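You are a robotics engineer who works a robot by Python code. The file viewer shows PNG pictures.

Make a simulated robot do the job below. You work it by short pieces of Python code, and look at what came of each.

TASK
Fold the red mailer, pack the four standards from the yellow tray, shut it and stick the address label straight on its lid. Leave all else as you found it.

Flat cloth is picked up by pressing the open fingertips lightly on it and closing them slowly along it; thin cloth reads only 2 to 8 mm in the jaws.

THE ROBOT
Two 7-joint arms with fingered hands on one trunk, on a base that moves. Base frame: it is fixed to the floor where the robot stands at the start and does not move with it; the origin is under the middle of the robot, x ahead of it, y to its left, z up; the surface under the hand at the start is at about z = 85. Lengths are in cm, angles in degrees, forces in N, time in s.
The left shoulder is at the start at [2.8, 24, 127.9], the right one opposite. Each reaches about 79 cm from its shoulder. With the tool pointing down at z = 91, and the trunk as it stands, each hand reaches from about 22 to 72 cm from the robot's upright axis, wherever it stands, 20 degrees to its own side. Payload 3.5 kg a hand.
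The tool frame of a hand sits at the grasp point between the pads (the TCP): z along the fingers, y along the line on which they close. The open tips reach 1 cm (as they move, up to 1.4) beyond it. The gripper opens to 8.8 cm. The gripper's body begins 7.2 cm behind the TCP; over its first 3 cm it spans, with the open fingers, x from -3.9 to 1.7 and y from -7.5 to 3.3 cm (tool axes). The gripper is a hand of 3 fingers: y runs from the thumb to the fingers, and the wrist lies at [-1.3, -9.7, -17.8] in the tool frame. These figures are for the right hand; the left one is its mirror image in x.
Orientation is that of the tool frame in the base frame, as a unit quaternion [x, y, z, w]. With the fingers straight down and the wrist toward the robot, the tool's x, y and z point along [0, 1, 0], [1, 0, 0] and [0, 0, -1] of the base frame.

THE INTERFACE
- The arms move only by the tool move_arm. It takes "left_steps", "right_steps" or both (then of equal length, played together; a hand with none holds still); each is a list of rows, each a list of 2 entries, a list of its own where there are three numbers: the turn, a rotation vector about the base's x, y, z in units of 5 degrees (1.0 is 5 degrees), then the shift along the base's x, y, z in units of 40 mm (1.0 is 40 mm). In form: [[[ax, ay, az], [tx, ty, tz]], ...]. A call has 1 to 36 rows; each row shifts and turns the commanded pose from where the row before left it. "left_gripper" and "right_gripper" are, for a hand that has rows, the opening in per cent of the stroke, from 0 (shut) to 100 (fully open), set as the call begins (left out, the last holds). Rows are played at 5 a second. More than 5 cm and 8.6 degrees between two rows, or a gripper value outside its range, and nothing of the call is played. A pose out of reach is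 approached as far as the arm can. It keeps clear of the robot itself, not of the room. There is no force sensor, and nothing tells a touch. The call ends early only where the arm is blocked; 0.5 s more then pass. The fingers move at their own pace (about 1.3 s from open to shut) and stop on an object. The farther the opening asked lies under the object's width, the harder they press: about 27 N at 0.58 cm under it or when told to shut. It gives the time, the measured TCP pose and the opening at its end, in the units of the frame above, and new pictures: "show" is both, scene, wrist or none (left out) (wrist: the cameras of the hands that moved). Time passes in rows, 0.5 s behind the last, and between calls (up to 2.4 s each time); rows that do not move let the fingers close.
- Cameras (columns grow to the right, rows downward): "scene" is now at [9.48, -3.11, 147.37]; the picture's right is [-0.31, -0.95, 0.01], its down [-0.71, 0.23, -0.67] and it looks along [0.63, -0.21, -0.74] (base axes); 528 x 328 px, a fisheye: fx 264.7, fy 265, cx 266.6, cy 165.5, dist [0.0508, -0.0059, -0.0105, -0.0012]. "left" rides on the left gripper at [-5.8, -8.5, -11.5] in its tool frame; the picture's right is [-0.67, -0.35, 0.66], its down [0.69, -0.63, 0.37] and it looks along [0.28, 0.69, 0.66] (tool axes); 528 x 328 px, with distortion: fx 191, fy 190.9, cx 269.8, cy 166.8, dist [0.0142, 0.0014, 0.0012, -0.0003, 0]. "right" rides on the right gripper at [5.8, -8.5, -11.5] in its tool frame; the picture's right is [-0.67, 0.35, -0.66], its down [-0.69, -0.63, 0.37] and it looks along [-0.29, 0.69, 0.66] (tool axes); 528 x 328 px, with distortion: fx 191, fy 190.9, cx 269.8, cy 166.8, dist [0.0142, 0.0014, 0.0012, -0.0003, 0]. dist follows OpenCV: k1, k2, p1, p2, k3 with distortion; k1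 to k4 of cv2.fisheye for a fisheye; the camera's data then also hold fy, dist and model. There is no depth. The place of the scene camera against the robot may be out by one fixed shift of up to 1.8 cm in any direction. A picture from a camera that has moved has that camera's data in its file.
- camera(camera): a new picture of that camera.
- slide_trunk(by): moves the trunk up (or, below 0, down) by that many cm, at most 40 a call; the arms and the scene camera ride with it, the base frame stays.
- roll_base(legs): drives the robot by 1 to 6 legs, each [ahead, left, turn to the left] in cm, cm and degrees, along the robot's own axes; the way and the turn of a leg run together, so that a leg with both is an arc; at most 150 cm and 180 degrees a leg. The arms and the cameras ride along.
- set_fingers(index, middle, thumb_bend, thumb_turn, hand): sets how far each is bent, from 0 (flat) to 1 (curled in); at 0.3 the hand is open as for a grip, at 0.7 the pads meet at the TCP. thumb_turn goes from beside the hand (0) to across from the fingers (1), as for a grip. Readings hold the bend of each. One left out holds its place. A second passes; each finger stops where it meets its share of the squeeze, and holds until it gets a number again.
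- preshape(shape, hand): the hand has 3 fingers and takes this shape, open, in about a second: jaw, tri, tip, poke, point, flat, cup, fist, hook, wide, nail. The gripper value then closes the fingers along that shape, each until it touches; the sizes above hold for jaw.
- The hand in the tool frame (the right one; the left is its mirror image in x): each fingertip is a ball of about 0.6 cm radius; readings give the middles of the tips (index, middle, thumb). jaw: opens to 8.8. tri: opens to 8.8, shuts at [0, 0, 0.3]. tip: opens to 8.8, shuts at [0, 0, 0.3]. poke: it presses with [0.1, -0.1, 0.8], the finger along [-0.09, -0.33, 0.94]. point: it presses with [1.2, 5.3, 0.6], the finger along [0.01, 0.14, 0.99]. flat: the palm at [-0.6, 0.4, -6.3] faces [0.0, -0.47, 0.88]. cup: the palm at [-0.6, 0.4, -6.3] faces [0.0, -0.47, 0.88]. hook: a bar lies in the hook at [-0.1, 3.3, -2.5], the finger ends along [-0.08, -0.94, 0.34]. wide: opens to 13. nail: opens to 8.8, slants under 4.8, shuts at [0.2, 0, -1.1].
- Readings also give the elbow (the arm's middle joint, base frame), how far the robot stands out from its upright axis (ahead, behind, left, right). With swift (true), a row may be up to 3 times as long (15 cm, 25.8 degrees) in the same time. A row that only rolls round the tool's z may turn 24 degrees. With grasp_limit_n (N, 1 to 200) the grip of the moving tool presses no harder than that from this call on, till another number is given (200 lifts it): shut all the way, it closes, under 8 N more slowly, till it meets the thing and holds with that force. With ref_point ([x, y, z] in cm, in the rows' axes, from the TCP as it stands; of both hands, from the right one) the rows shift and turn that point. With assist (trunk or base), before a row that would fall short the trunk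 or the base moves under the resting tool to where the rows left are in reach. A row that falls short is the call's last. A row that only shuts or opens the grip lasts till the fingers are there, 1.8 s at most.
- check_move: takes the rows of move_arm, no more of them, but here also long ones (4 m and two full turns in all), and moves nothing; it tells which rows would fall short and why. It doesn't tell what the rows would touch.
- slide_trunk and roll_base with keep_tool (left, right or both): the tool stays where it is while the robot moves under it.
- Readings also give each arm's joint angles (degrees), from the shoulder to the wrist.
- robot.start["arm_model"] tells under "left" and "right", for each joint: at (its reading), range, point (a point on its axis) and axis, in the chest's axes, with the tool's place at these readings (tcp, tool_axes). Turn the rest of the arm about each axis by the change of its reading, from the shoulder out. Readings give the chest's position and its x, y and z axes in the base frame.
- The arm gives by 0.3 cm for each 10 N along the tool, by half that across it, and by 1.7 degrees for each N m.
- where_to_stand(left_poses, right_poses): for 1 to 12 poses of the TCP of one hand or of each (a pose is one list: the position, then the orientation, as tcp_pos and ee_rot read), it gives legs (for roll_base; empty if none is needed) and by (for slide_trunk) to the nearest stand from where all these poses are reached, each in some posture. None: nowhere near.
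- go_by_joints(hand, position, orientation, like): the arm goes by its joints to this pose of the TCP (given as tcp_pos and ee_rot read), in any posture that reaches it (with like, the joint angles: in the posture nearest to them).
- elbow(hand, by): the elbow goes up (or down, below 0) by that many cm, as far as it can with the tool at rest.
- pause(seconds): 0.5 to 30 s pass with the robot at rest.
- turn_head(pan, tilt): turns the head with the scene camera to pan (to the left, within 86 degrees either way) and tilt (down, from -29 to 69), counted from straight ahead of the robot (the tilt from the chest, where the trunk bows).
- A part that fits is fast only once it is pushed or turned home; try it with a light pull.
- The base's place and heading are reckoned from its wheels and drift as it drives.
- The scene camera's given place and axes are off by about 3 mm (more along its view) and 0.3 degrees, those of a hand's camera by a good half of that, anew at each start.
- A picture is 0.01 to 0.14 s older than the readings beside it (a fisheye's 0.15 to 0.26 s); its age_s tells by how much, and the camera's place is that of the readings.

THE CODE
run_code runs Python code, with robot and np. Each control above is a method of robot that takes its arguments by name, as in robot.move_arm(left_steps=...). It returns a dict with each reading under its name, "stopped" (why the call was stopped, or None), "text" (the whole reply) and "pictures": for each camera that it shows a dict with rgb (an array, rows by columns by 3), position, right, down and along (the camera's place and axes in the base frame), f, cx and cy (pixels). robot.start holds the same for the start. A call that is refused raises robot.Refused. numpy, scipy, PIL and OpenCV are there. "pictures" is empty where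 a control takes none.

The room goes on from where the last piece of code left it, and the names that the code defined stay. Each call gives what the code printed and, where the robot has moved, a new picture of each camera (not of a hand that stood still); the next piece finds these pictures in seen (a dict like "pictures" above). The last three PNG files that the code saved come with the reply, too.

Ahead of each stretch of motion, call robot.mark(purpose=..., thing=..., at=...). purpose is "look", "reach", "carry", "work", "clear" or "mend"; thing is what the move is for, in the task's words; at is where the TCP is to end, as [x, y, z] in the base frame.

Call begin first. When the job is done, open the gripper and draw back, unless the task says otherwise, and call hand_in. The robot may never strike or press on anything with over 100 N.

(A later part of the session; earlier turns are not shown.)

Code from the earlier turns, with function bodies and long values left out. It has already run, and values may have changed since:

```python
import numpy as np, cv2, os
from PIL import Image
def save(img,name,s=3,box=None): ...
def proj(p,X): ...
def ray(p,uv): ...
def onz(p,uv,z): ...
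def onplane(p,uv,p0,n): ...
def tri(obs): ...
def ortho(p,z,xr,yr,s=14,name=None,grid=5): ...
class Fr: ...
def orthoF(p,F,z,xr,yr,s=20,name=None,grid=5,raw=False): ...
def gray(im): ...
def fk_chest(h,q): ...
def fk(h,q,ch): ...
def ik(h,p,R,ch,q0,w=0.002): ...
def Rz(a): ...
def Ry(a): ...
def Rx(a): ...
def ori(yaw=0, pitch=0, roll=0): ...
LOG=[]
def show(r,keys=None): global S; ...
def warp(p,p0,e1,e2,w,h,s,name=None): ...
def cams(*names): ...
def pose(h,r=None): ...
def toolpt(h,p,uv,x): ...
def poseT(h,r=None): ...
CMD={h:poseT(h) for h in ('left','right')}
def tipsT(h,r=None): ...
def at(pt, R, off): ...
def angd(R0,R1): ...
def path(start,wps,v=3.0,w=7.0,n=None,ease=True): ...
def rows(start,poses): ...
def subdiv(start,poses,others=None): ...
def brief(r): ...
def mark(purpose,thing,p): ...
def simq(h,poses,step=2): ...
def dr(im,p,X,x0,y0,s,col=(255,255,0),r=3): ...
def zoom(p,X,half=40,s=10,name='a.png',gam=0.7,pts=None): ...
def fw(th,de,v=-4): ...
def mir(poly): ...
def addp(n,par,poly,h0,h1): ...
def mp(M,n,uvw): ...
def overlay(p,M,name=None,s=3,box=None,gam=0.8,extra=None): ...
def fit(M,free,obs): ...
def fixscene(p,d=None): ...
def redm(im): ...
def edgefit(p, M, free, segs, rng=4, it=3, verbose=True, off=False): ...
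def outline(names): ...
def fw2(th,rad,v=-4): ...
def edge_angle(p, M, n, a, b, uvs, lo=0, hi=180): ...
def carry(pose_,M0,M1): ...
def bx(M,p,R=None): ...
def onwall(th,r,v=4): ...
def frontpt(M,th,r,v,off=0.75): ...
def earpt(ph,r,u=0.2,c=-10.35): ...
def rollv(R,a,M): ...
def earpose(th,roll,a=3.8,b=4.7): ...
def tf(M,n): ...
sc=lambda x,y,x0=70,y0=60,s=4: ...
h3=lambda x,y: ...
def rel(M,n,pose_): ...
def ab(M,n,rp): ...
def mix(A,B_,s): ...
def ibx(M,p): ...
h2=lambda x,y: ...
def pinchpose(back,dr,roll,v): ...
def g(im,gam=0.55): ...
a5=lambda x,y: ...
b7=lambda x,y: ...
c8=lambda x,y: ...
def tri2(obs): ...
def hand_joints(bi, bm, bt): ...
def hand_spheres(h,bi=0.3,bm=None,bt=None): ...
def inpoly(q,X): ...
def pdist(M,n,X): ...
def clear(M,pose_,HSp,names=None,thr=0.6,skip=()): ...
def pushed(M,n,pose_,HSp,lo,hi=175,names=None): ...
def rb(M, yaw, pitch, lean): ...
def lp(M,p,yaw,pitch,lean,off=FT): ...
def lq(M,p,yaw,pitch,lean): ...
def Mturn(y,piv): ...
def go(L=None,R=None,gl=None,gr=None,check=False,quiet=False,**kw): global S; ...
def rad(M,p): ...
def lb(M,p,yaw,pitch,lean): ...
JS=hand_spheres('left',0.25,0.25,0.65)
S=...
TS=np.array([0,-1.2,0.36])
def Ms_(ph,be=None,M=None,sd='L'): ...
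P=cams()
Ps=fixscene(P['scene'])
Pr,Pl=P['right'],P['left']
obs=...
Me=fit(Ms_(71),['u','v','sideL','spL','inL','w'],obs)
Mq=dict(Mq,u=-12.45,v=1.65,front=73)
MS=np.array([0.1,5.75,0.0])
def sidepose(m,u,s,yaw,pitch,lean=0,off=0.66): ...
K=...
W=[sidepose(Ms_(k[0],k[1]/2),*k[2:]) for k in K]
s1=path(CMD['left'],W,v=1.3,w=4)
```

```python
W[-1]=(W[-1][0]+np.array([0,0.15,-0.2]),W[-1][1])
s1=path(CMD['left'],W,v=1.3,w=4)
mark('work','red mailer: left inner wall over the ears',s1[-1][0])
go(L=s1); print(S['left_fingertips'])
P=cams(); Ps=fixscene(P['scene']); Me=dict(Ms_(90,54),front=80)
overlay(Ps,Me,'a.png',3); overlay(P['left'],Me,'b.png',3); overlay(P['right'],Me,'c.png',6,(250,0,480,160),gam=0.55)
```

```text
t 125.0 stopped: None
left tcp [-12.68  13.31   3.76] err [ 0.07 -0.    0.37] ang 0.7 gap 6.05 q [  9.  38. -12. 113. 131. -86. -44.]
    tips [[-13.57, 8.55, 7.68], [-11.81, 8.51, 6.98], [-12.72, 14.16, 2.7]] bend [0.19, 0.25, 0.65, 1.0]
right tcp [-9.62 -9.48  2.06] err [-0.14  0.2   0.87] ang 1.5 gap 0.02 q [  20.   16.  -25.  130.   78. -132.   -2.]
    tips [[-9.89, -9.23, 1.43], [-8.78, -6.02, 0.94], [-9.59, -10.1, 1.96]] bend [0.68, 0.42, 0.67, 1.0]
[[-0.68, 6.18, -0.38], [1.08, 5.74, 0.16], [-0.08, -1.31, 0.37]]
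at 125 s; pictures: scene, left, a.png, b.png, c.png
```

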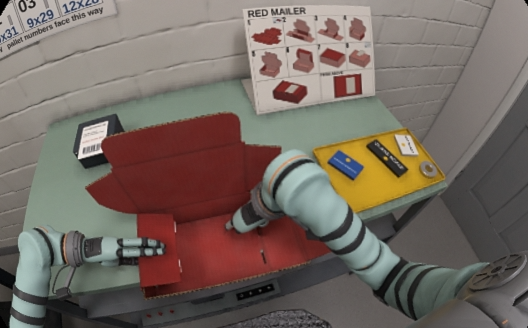

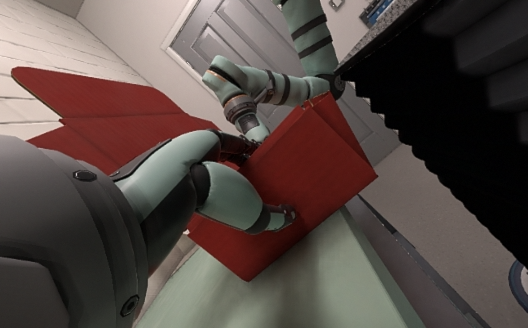

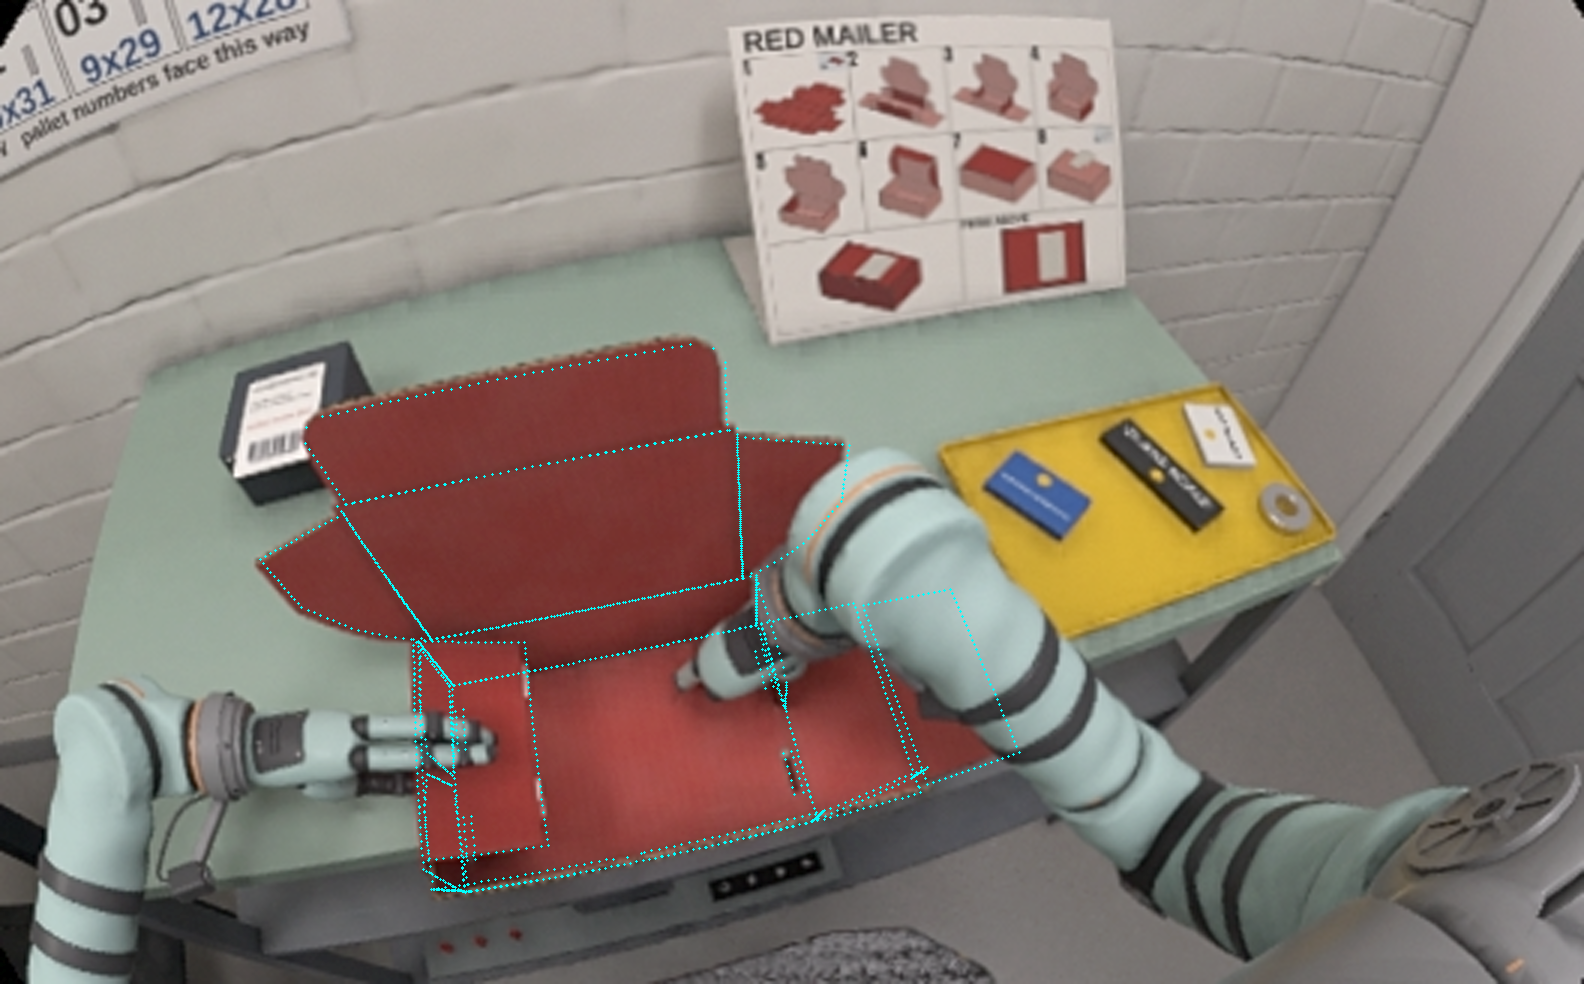

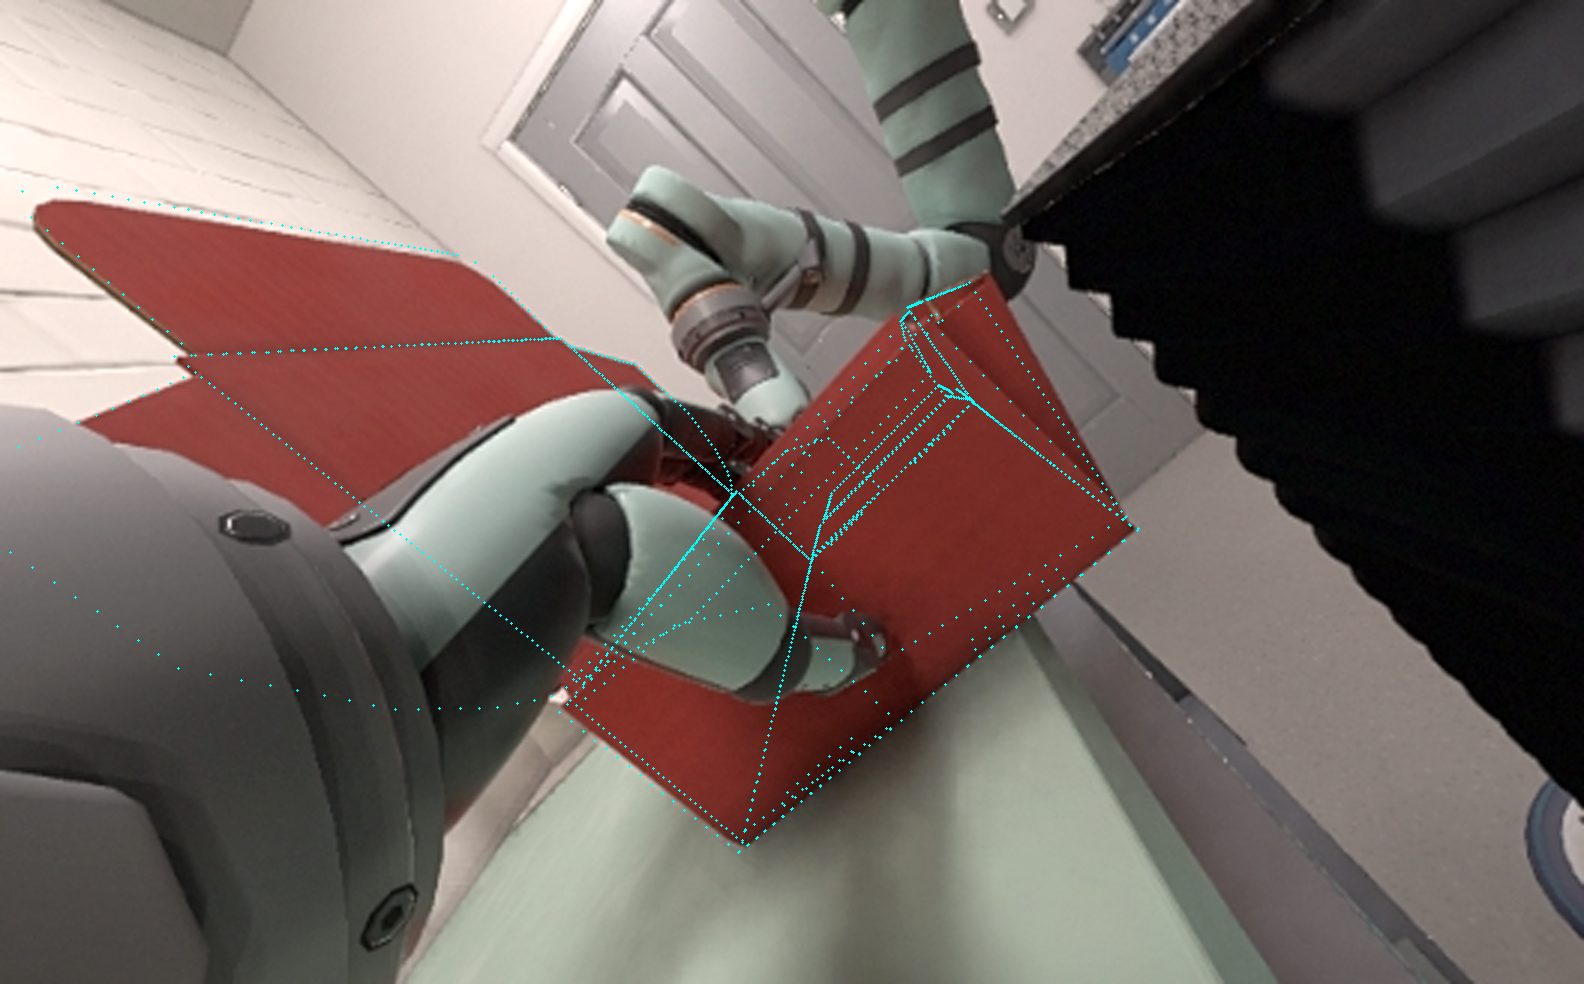

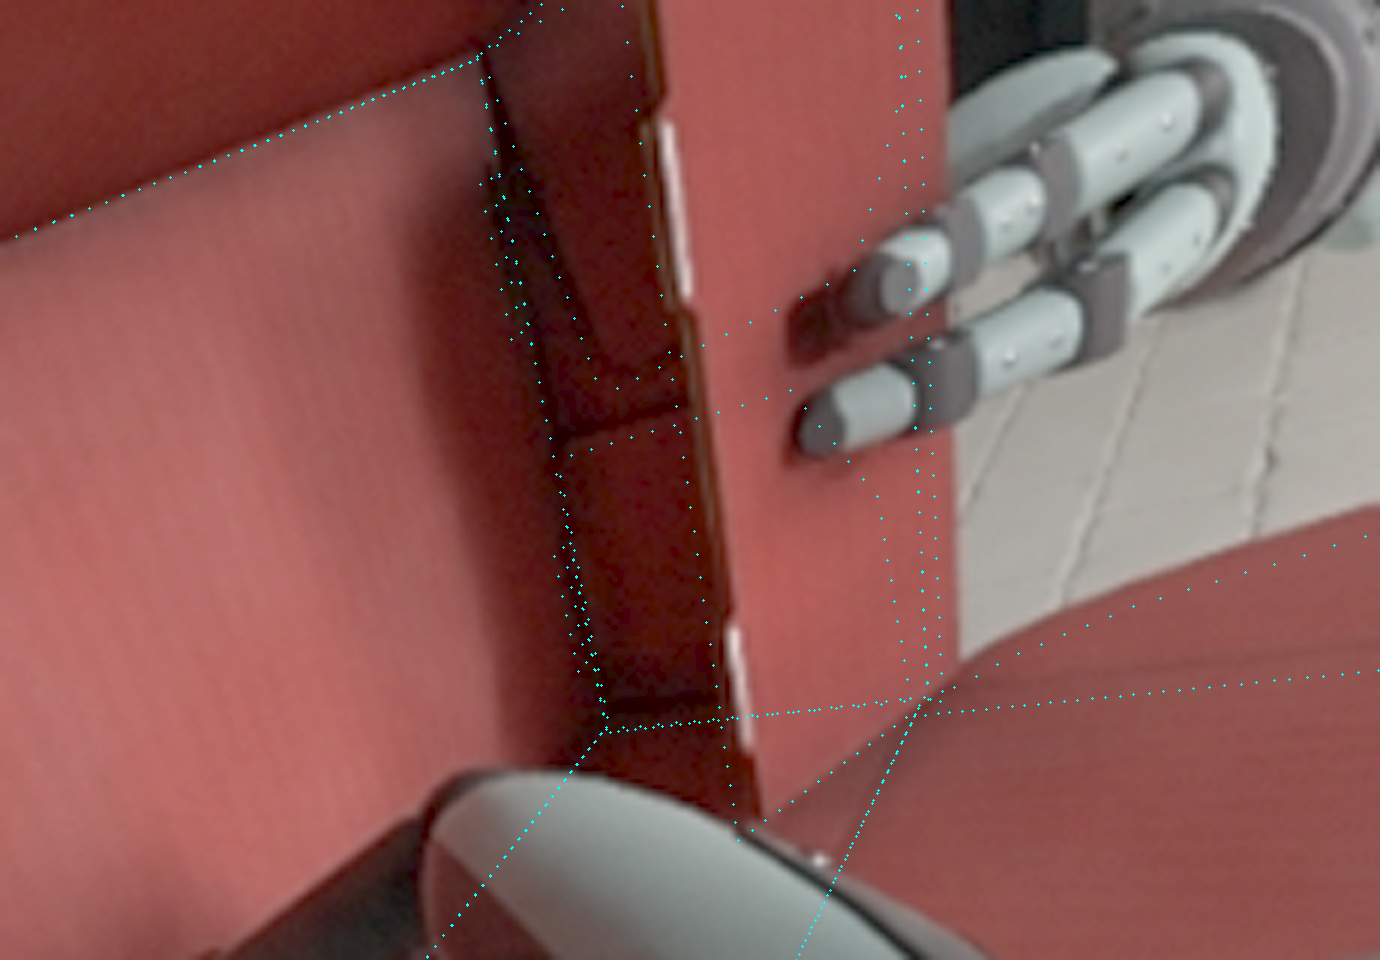

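```python
W=[at(bx(Mq,(-0.8,12.42,w)),rb(Mq,-90,p,0),(0,y,0.33)) for p,y,w in ((27,-1.15,2.3),(19,-1.1,2.2),(11,-1.05,2.15),(4,-1.0,2.1),(0,-1.0,2.1))]
W=W+[W[-1]]*3
mark('work','red mailer: left inner wall down, tabs into slots',W[-1][0])
go(L=W,gl=0,grasp_limit_n=200); print(S['left_fingertips'])
P=cams(); Ps=fixscene(P['scene']); Me=dict(Ms_(90,90),front=86)
overlay(Ps,Me,'a.png',3); save(g(P['left']['rgb']),'b.png',3); save(g(P['right']['rgb']),'c.png',7,(270,0,470,150))
```

```text
t 127.1 stopped: None
left tcp [-12.92  12.49   3.62] err [-0.17 -0.6   1.19] ang 1.6 gap 4.75 q [ 27.  48. -30. 126. 105. -92.  -8.]
    tips [[-13.66, 6.32, 4.15], [-12.16, 6.86, 3.66], [-12.91, 14.0, 3.27]] bend [0.19, 0.26, 0.64, 1.0]
right tcp [-9.71 -9.7   2.15] err [-0.23 -0.01  0.96] ang 1.7 gap 0.02 q [  20.   16.  -25.  130.   78. -131.   -3.]
    tips [[-9.99, -9.45, 1.52], [-8.89, -6.07, 0.95], [-9.68, -10.31, 2.04]] bend [0.68, 0.41, 0.67, 1.0]
[[-0.46, 6.21, -0.35], [1.01, 5.59, 0.12], [-0.05, -1.52, 0.31]]
at 127 s; pictures: scene, left, a.png, b.png, c.png
```

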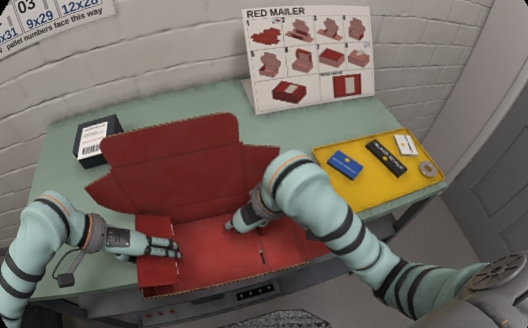

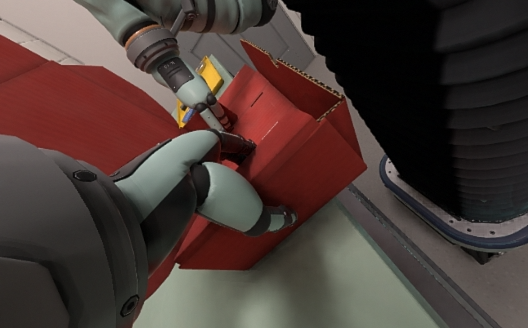

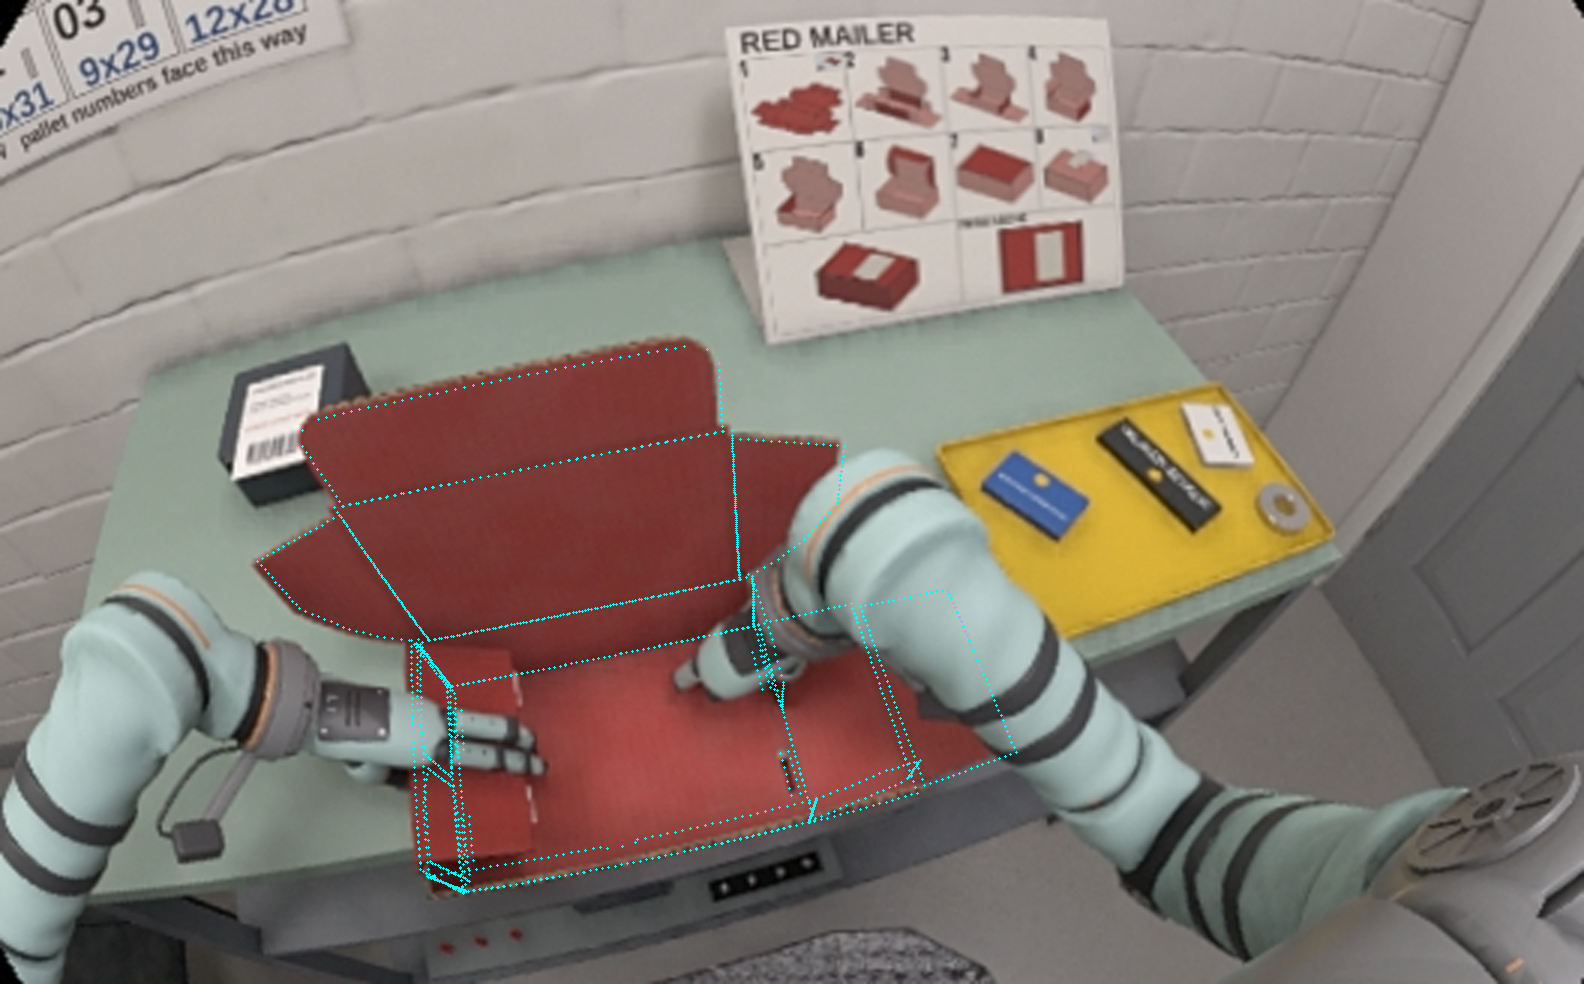

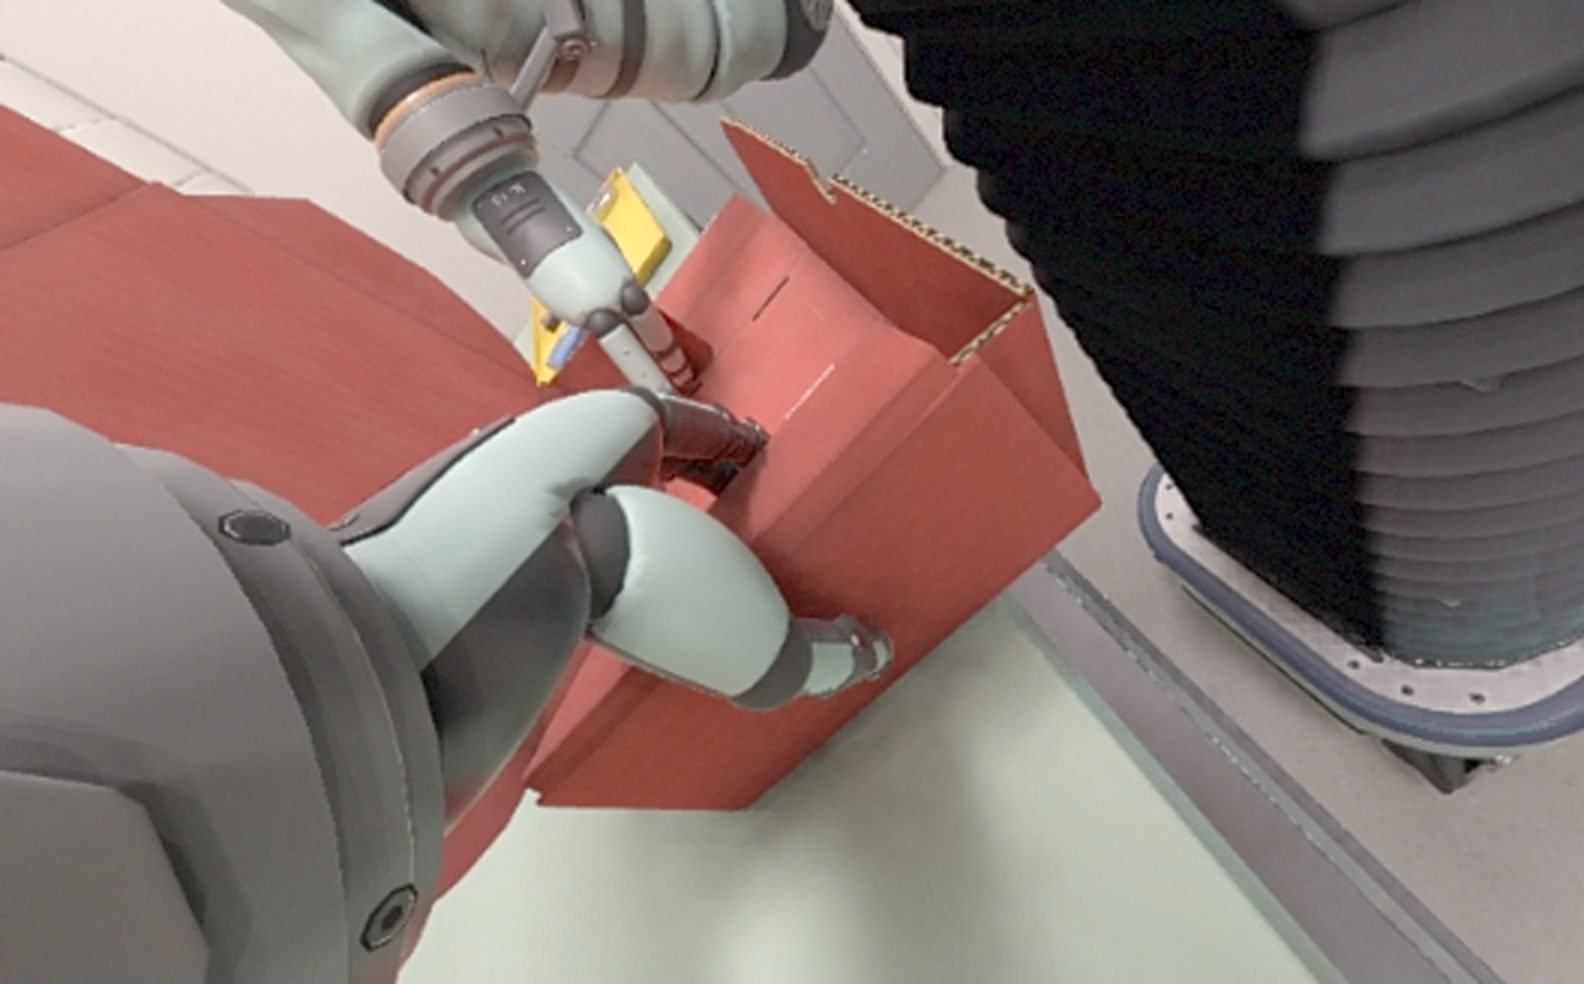

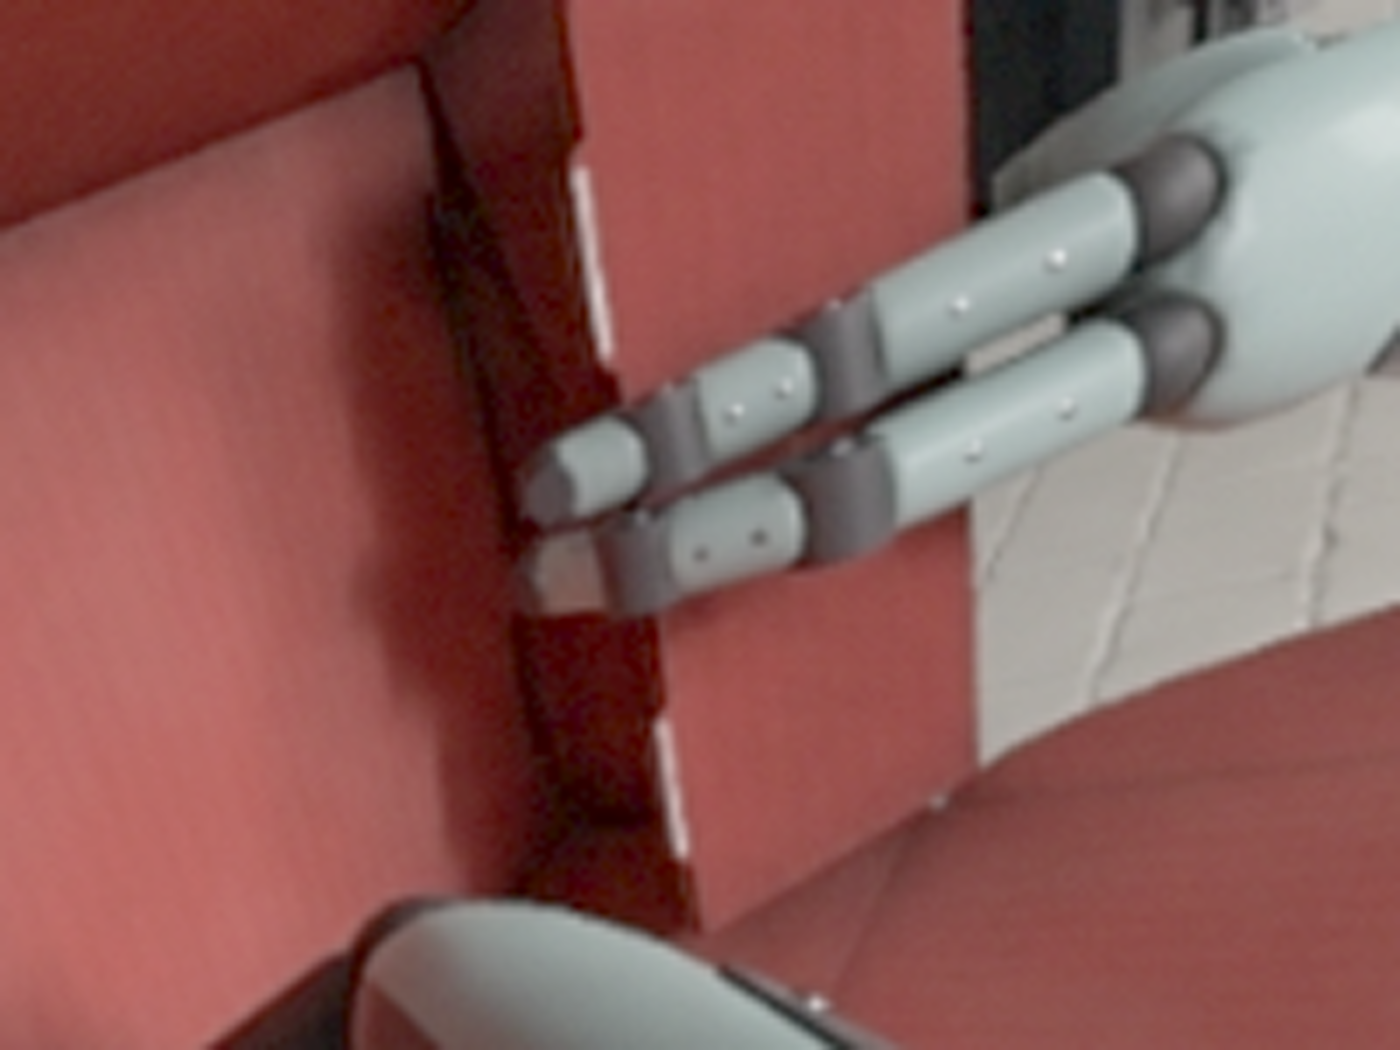

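```python
print(S['text']); print(LOG[-2]['left_shape'])
Pr,Pl=P['right'],P['left']
c7=lambda x,y:sc(x,y,270,0,7)
obs=[(Pl,'sideL',(-7.55,18.75),h3(975,352)),(Pl,'sideL',(7.55,11.65),h3(745,811)),(Pl,'sideL',(-7.55,11.65),h3(1101,503)),(Pl,'sideL',(7.55,18.75),h3(540,805)),(Pl,'front',(-14.6,11.3),h3(1030,290)),(Pl,'inL',(-6.85,26.3),h3(893,325)),
(Ps,'inL',(6.85,26.3),h3(515,651)),(Ps,'inL',(-6.85,26.3),h3(534,852)),(Pr,'inL',(-2.6,26.3),c7(618,375)),(Pr,'inL',(2.6,26.3),c7(665,715)),(Pr,'spL',(7.15,19.35),c7(978,765))]
Me=fit(dict(Ms_(86,60),front=78),['v','u','sideL','spL','inL','front','w'],obs)
overlay(Pl,Me,'b.png',5,(150,70,390,290),gam=0.55,extra=tipsT('left')); overlay(Pr,Me,'c.png',7,(270,0,470,150),gam=0.45,extra=tipsT('left'))
Jn=hand_spheres('left',0.19,0.26,0.64); print(clear(Me,poseT('left'),Jn,thr=0.8))
N,C,r_=Jn; X=poseT('left')[0]+C@poseT('left')[1].T; d=np.min([pdist(Me,k,X) for k in('sideL','spL','inL')],0)-r_
print({n:round(float(d[N==n].min()),2) for n in sorted(set(N))})
```

```text
t: 127.1
left_tcp_pos: [44.27, -16.39, 88.62]
left_ee_rot: [0.985, -0.169, -0.002, 0.014]
left_finger_gap: 4.75
left_shape: jaw
left_bend: [0.19, 0.26, 0.64, 1.0]
left_fingertips: [[-0.46, 6.21, -0.35], [1.01, 5.59, 0.12], [-0.05, -1.52, 0.31]]
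left_joint angles: [27.4, 47.8, -29.7, 125.9, 105.4, -91.6, -8.0]
left_elbow: [38.97, 18.62, 98.44]
right_tcp_pos: [40.87, -38.55, 87.15]
right_ee_rot: [0.119, 0.968, -0.164, 0.151]
right_finger_gap: 0.02
right_shape: fingers
right_bend: [0.68, 0.41, 0.67, 1.0]
right_fingertips: [[0.44, 0.42, 0.41], [-0.73, 3.82, 0.41], [0.06, -0.56, 0.27]]
right_joint angles: [19.8, 16.3, -25.1, 129.8, 77.9, -131.2, -2.7]
right_elbow: [14.19, -51.82, 89.46]
left joints allow a turn about the tool's z of: [240.0, -130.0]
trunk travel left (down, up): [-25.2, 20.2]
robot x, y, heading: [9.07, -18.57, -16.8]
stands out: [40.4, 26.4, 51.5, 37.3]
chest position: [9.28, -18.72, 117.58]
chest axes: [[0.9521, -0.2861, -0.1082], [0.2879, 0.9577, 0.0011], [0.1033, -0.0322, 0.9941]]
head pan, tilt: [-18.1, 46.3]
fingers
{'v': 1.58, 'u': -12.52, 'sideL': 89.28, 'spL': -25.22, 'inL': 140.52, 'front': 78.18, 'w': 0.0} res [ 1.5  0.6 -1.5 -0.5  2.2 -0.7 -2.  -0.8 -0.3 -0.4 -2.3  0.1 -2.   0.1 -1.2  0.2 -1.2 -0.3 -0.8 -0.  -1.9  2.1]
['efL/thumbD 0.19', 'ebL/thumbM 0.69', 'sideL/thumbD -0.21', 'spL/thumbM 0.56', 'inL/middleM -0.48']
{np.str_('cam'): 9.67, np.str_('flange'): 6.07, np.str_('indexD'): -0.15, np.str_('indexM'): -0.01, np.str_('indexP'): 1.1, np.str_('middleD'): -0.48, np.str_('middleM'): -0.48, np.str_('middleP'): 1.16, np.str_('palm'): 2.63, np.str_('thumbD'): -0.21, np.str_('thumbM'): -0.14, np.str_('thumbP'): 0.63, np.str_('wrist'): 10.11}
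at 127 s; pictures: b.png, c.png
```

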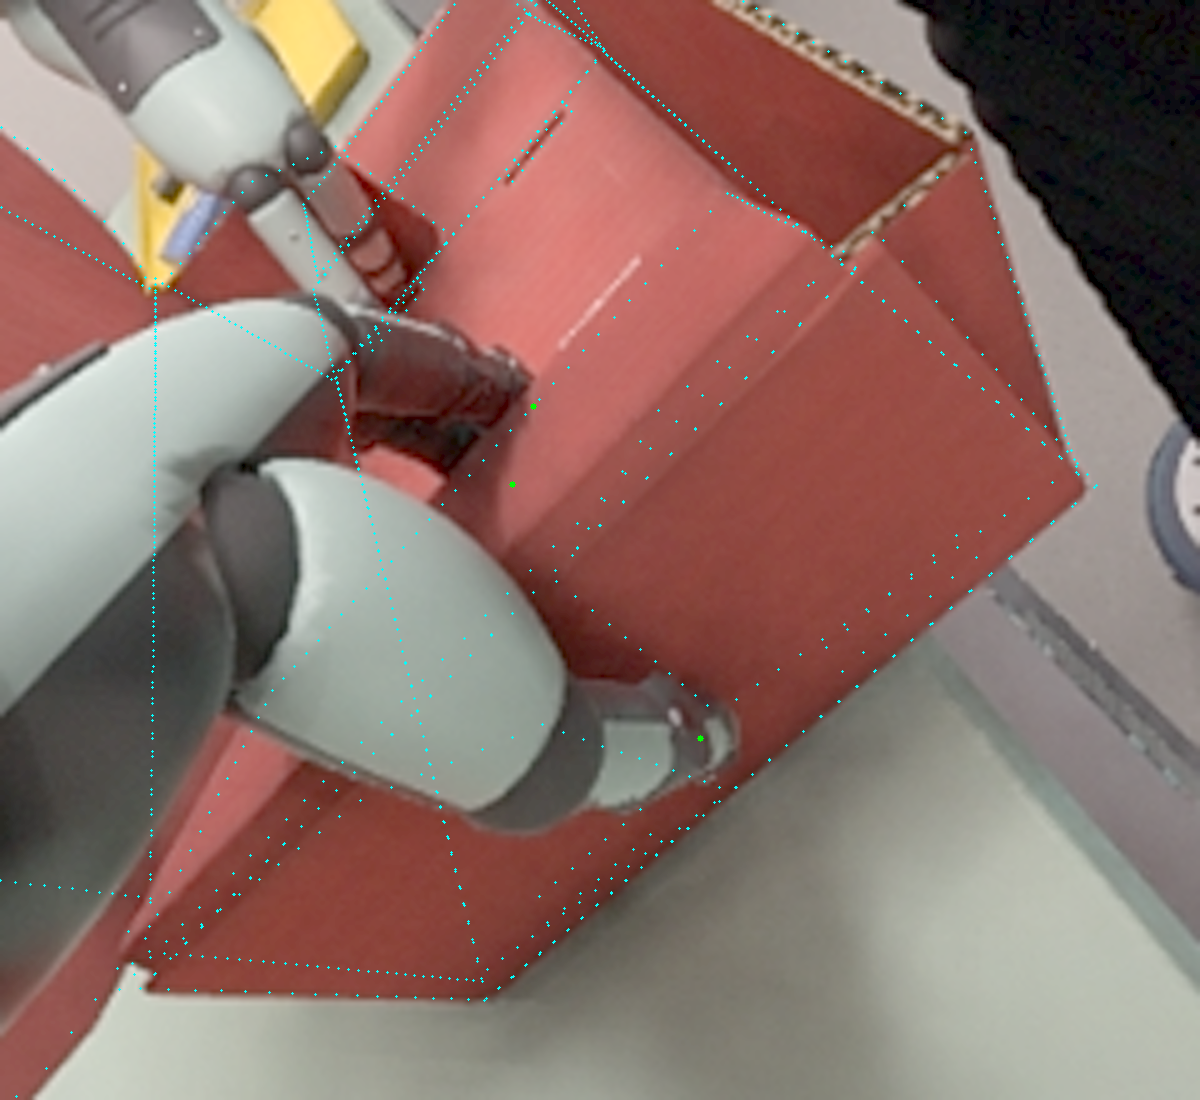

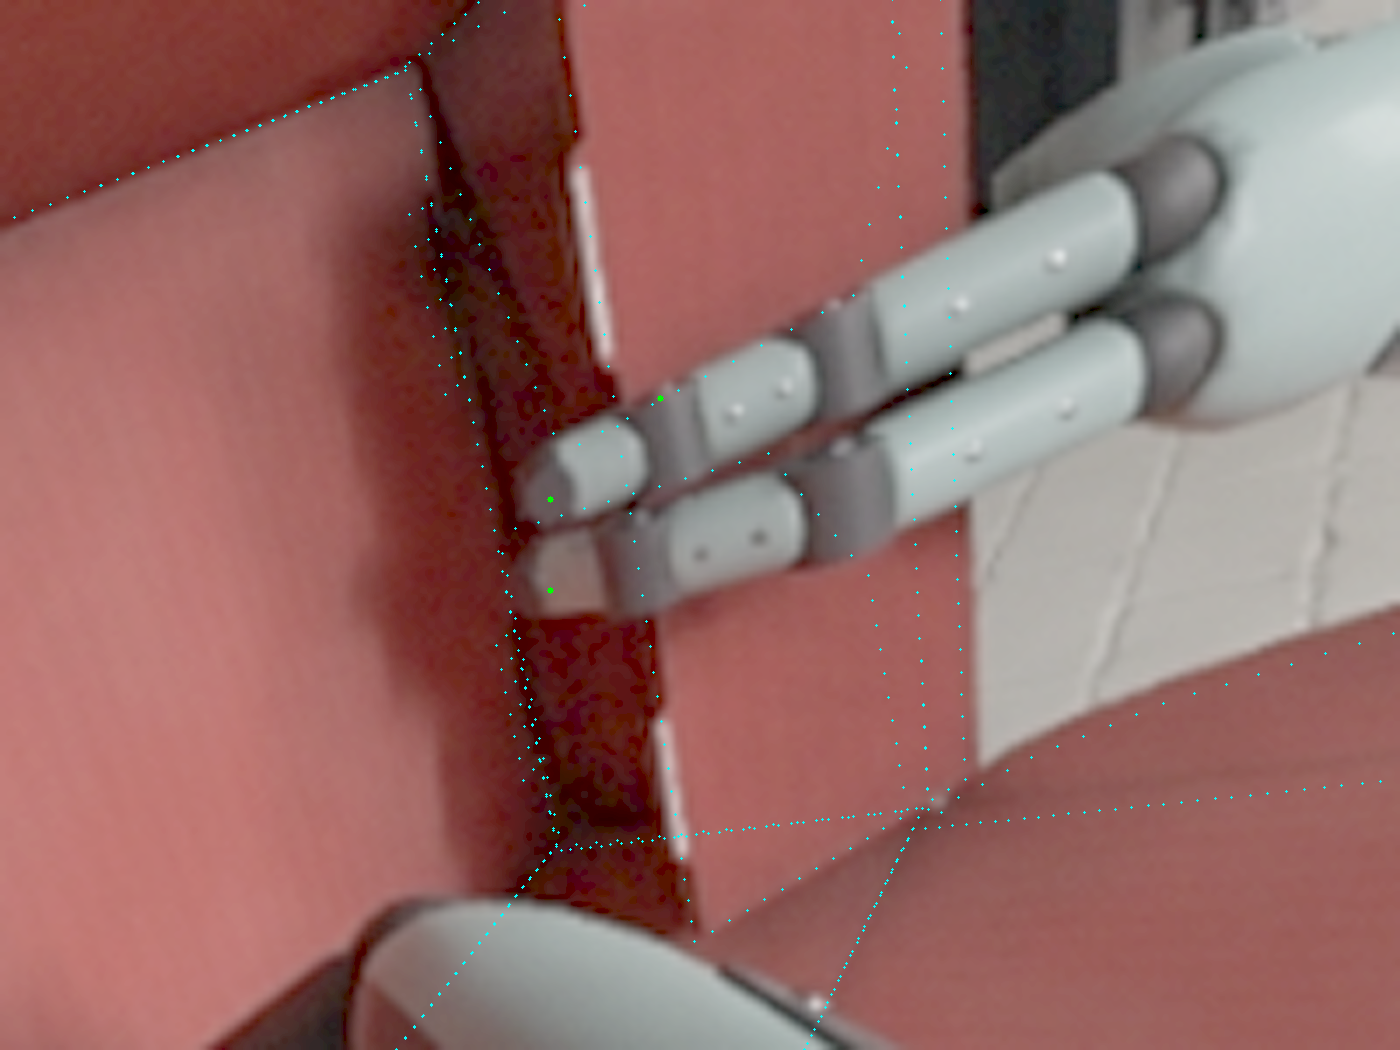

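```python
def avgpic(c,n=6):
    ps=[robot.camera(camera=c)['pictures'][c] for _ in range(n)]
    q=dict(ps[0]); q['rgb']=np.mean([p['rgb'].astype(float) for p in ps],0); return q
Al=avgpic('left'); Ar=avgpic('right'); As=fixscene(avgpic('scene'))
def zs(p,box,s,name,gam=0.6,gain=1.0,chan=None):
    x0,y0,x1,y1=box; im=p['rgb'][y0:y1,x0:x1].astype(np.float32)
    im=cv2.resize(im,None,fx=s,fy=s,interpolation=cv2.INTER_LANCZOS4)
    if chan is not None:
        im=im[...,chan]; lo,hi=np.percentile(im,1),np.percentile(im,gain); im=np.clip((im-lo)/(hi-lo),0,1)**gam*255
    else: im=np.clip(np.clip(im*gain/255,0,1)**gam*255,0,255)
    Image.fromarray(im.astype(np.uint8)).save(name)
zs(Al,(270,80,380,180),12,'a.png',0.7,1.3); zs(Ar,(315,0,385,140),9,'b.png',0.8,60,0); zs(As,(120,200,200,310),11,'c.png',0.7,1.2)
```

```text
at 127 s; pictures: a.png, b.png, c.png
```

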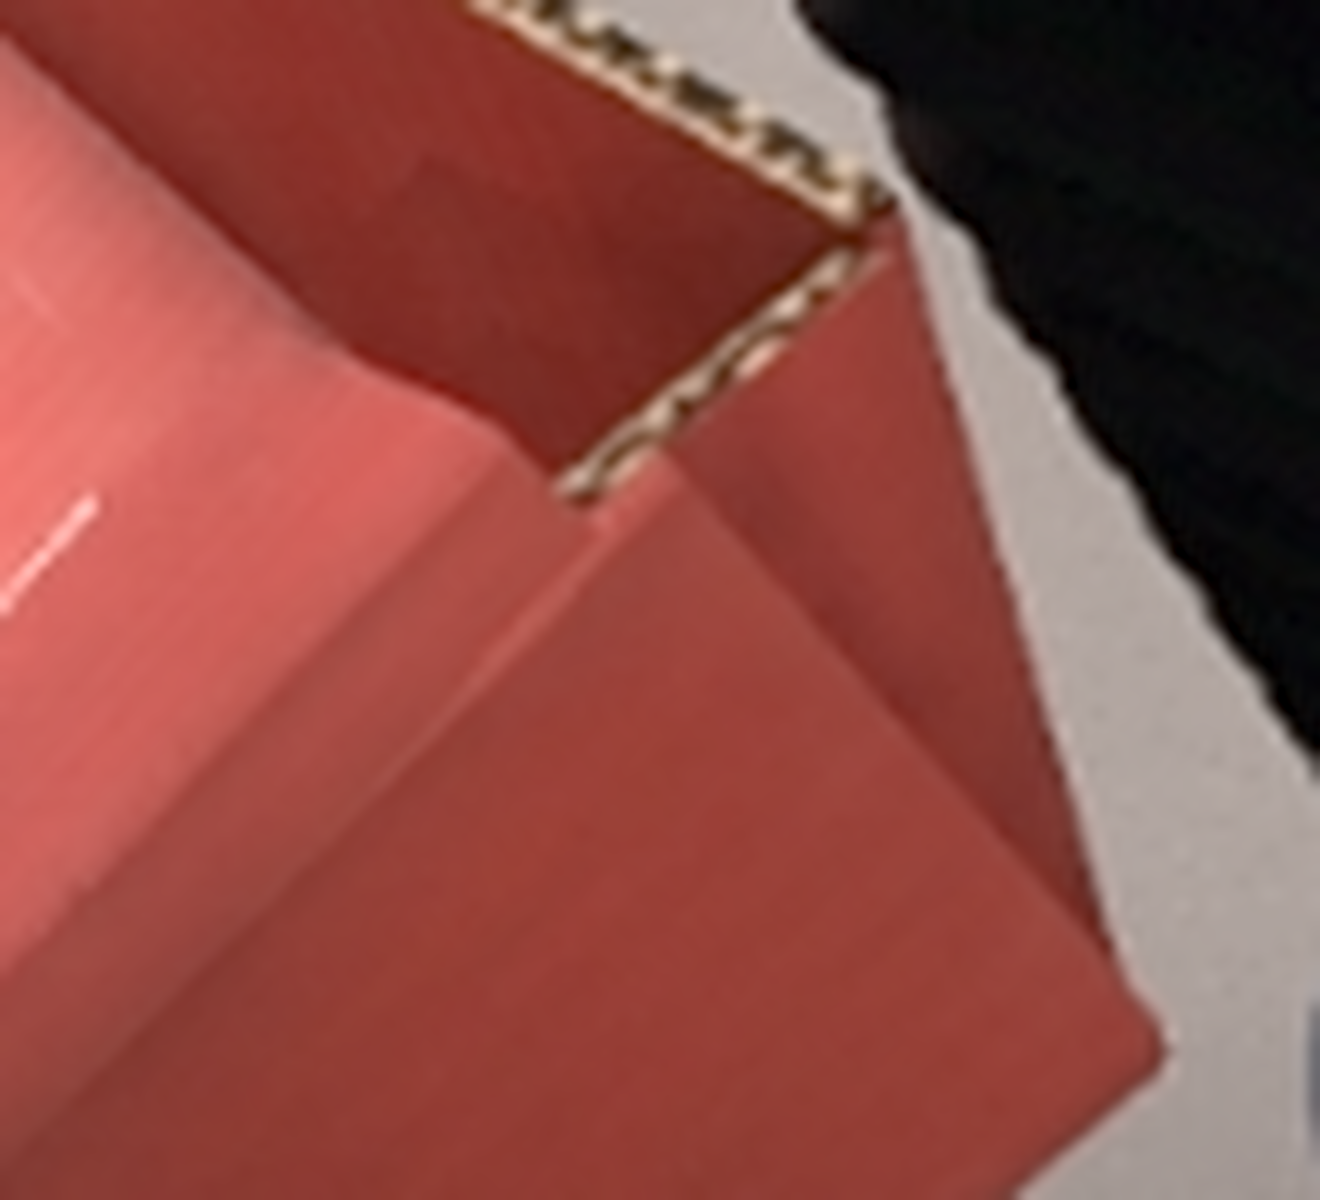

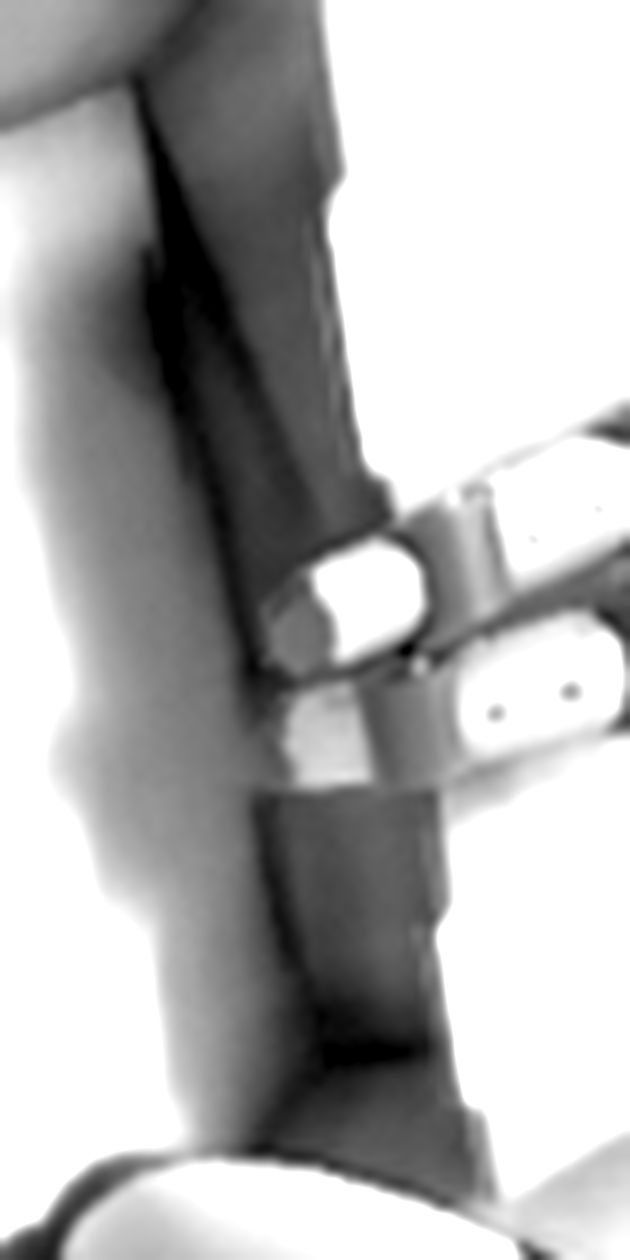

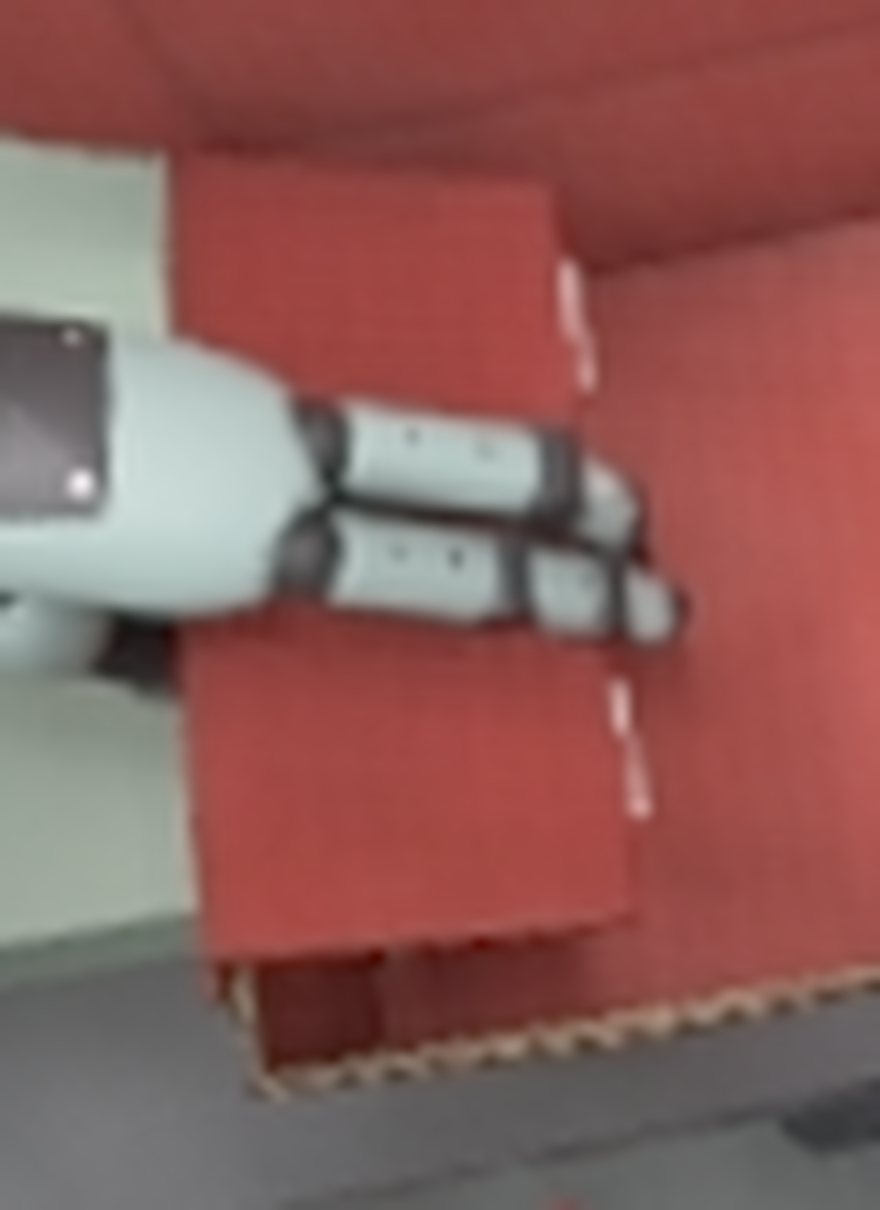

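```python
Mj=dict(Me); print({k:round(Mj[k],1) for k in('u','v','sideL','spL','inL','front')})
mark('mend','red mailer: left inner wall',poseT('left')[0])
r=robot.set_fingers(index=0.25,middle=0.25,thumb_bend=0.64,hand='left'); S=r; brief(r); print(r['left_fingertips'])
MM=np.array([1.0,5.7,0.15]); TS=np.array([0,-1.35,0.35])
for s in (5.0,5.5,6.0):
    tp=mp(Mj,'inL',(0.3,19.35+s,-0.66)); q=ibx(Mq,tp); print(s,q,np.degrees(np.arccos((12.45-q[1])/7.05))-1.6)
```

```text
{'u': -12.5, 'v': 1.6, 'sideL': 89.3, 'spL': -25.2, 'inL': 140.5, 'front': 78.2}
t 128.4 stopped: None
left tcp [-12.78  12.63   3.5 ] err [-0.03 -0.47  1.07] ang 2.0 gap 6.69 q [ 27.  48. -30. 126. 105. -91.  -8.]
    tips [[-13.69, 6.24, 4.29], [-12.04, 6.91, 3.67], [-13.24, 14.24, 3.13]] bend [0.15, 0.25, 0.64, 0.97]
right tcp [-9.7  -9.66  2.15] err [-0.22  0.02  0.96] ang 1.7 gap 0.02 q [  20.   16.  -25.  130.   78. -131.   -3.]
    tips [[-9.98, -9.41, 1.52], [-8.87, -6.15, 1.01], [-9.67, -10.28, 2.04]] bend [0.68, 0.41, 0.67, 1.0]
[[-0.63, 6.45, -0.56], [0.99, 5.68, 0.03], [-0.53, -1.6, 0.32]]
5.0 [0.23 7.1  6.28] 39.09067032582657
5.5 [0.23 6.65 6.07] 33.04082254309122
6.0 [0.23 6.2  5.86] 25.873705728430515
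at 128 s; pictures: scene, left
```

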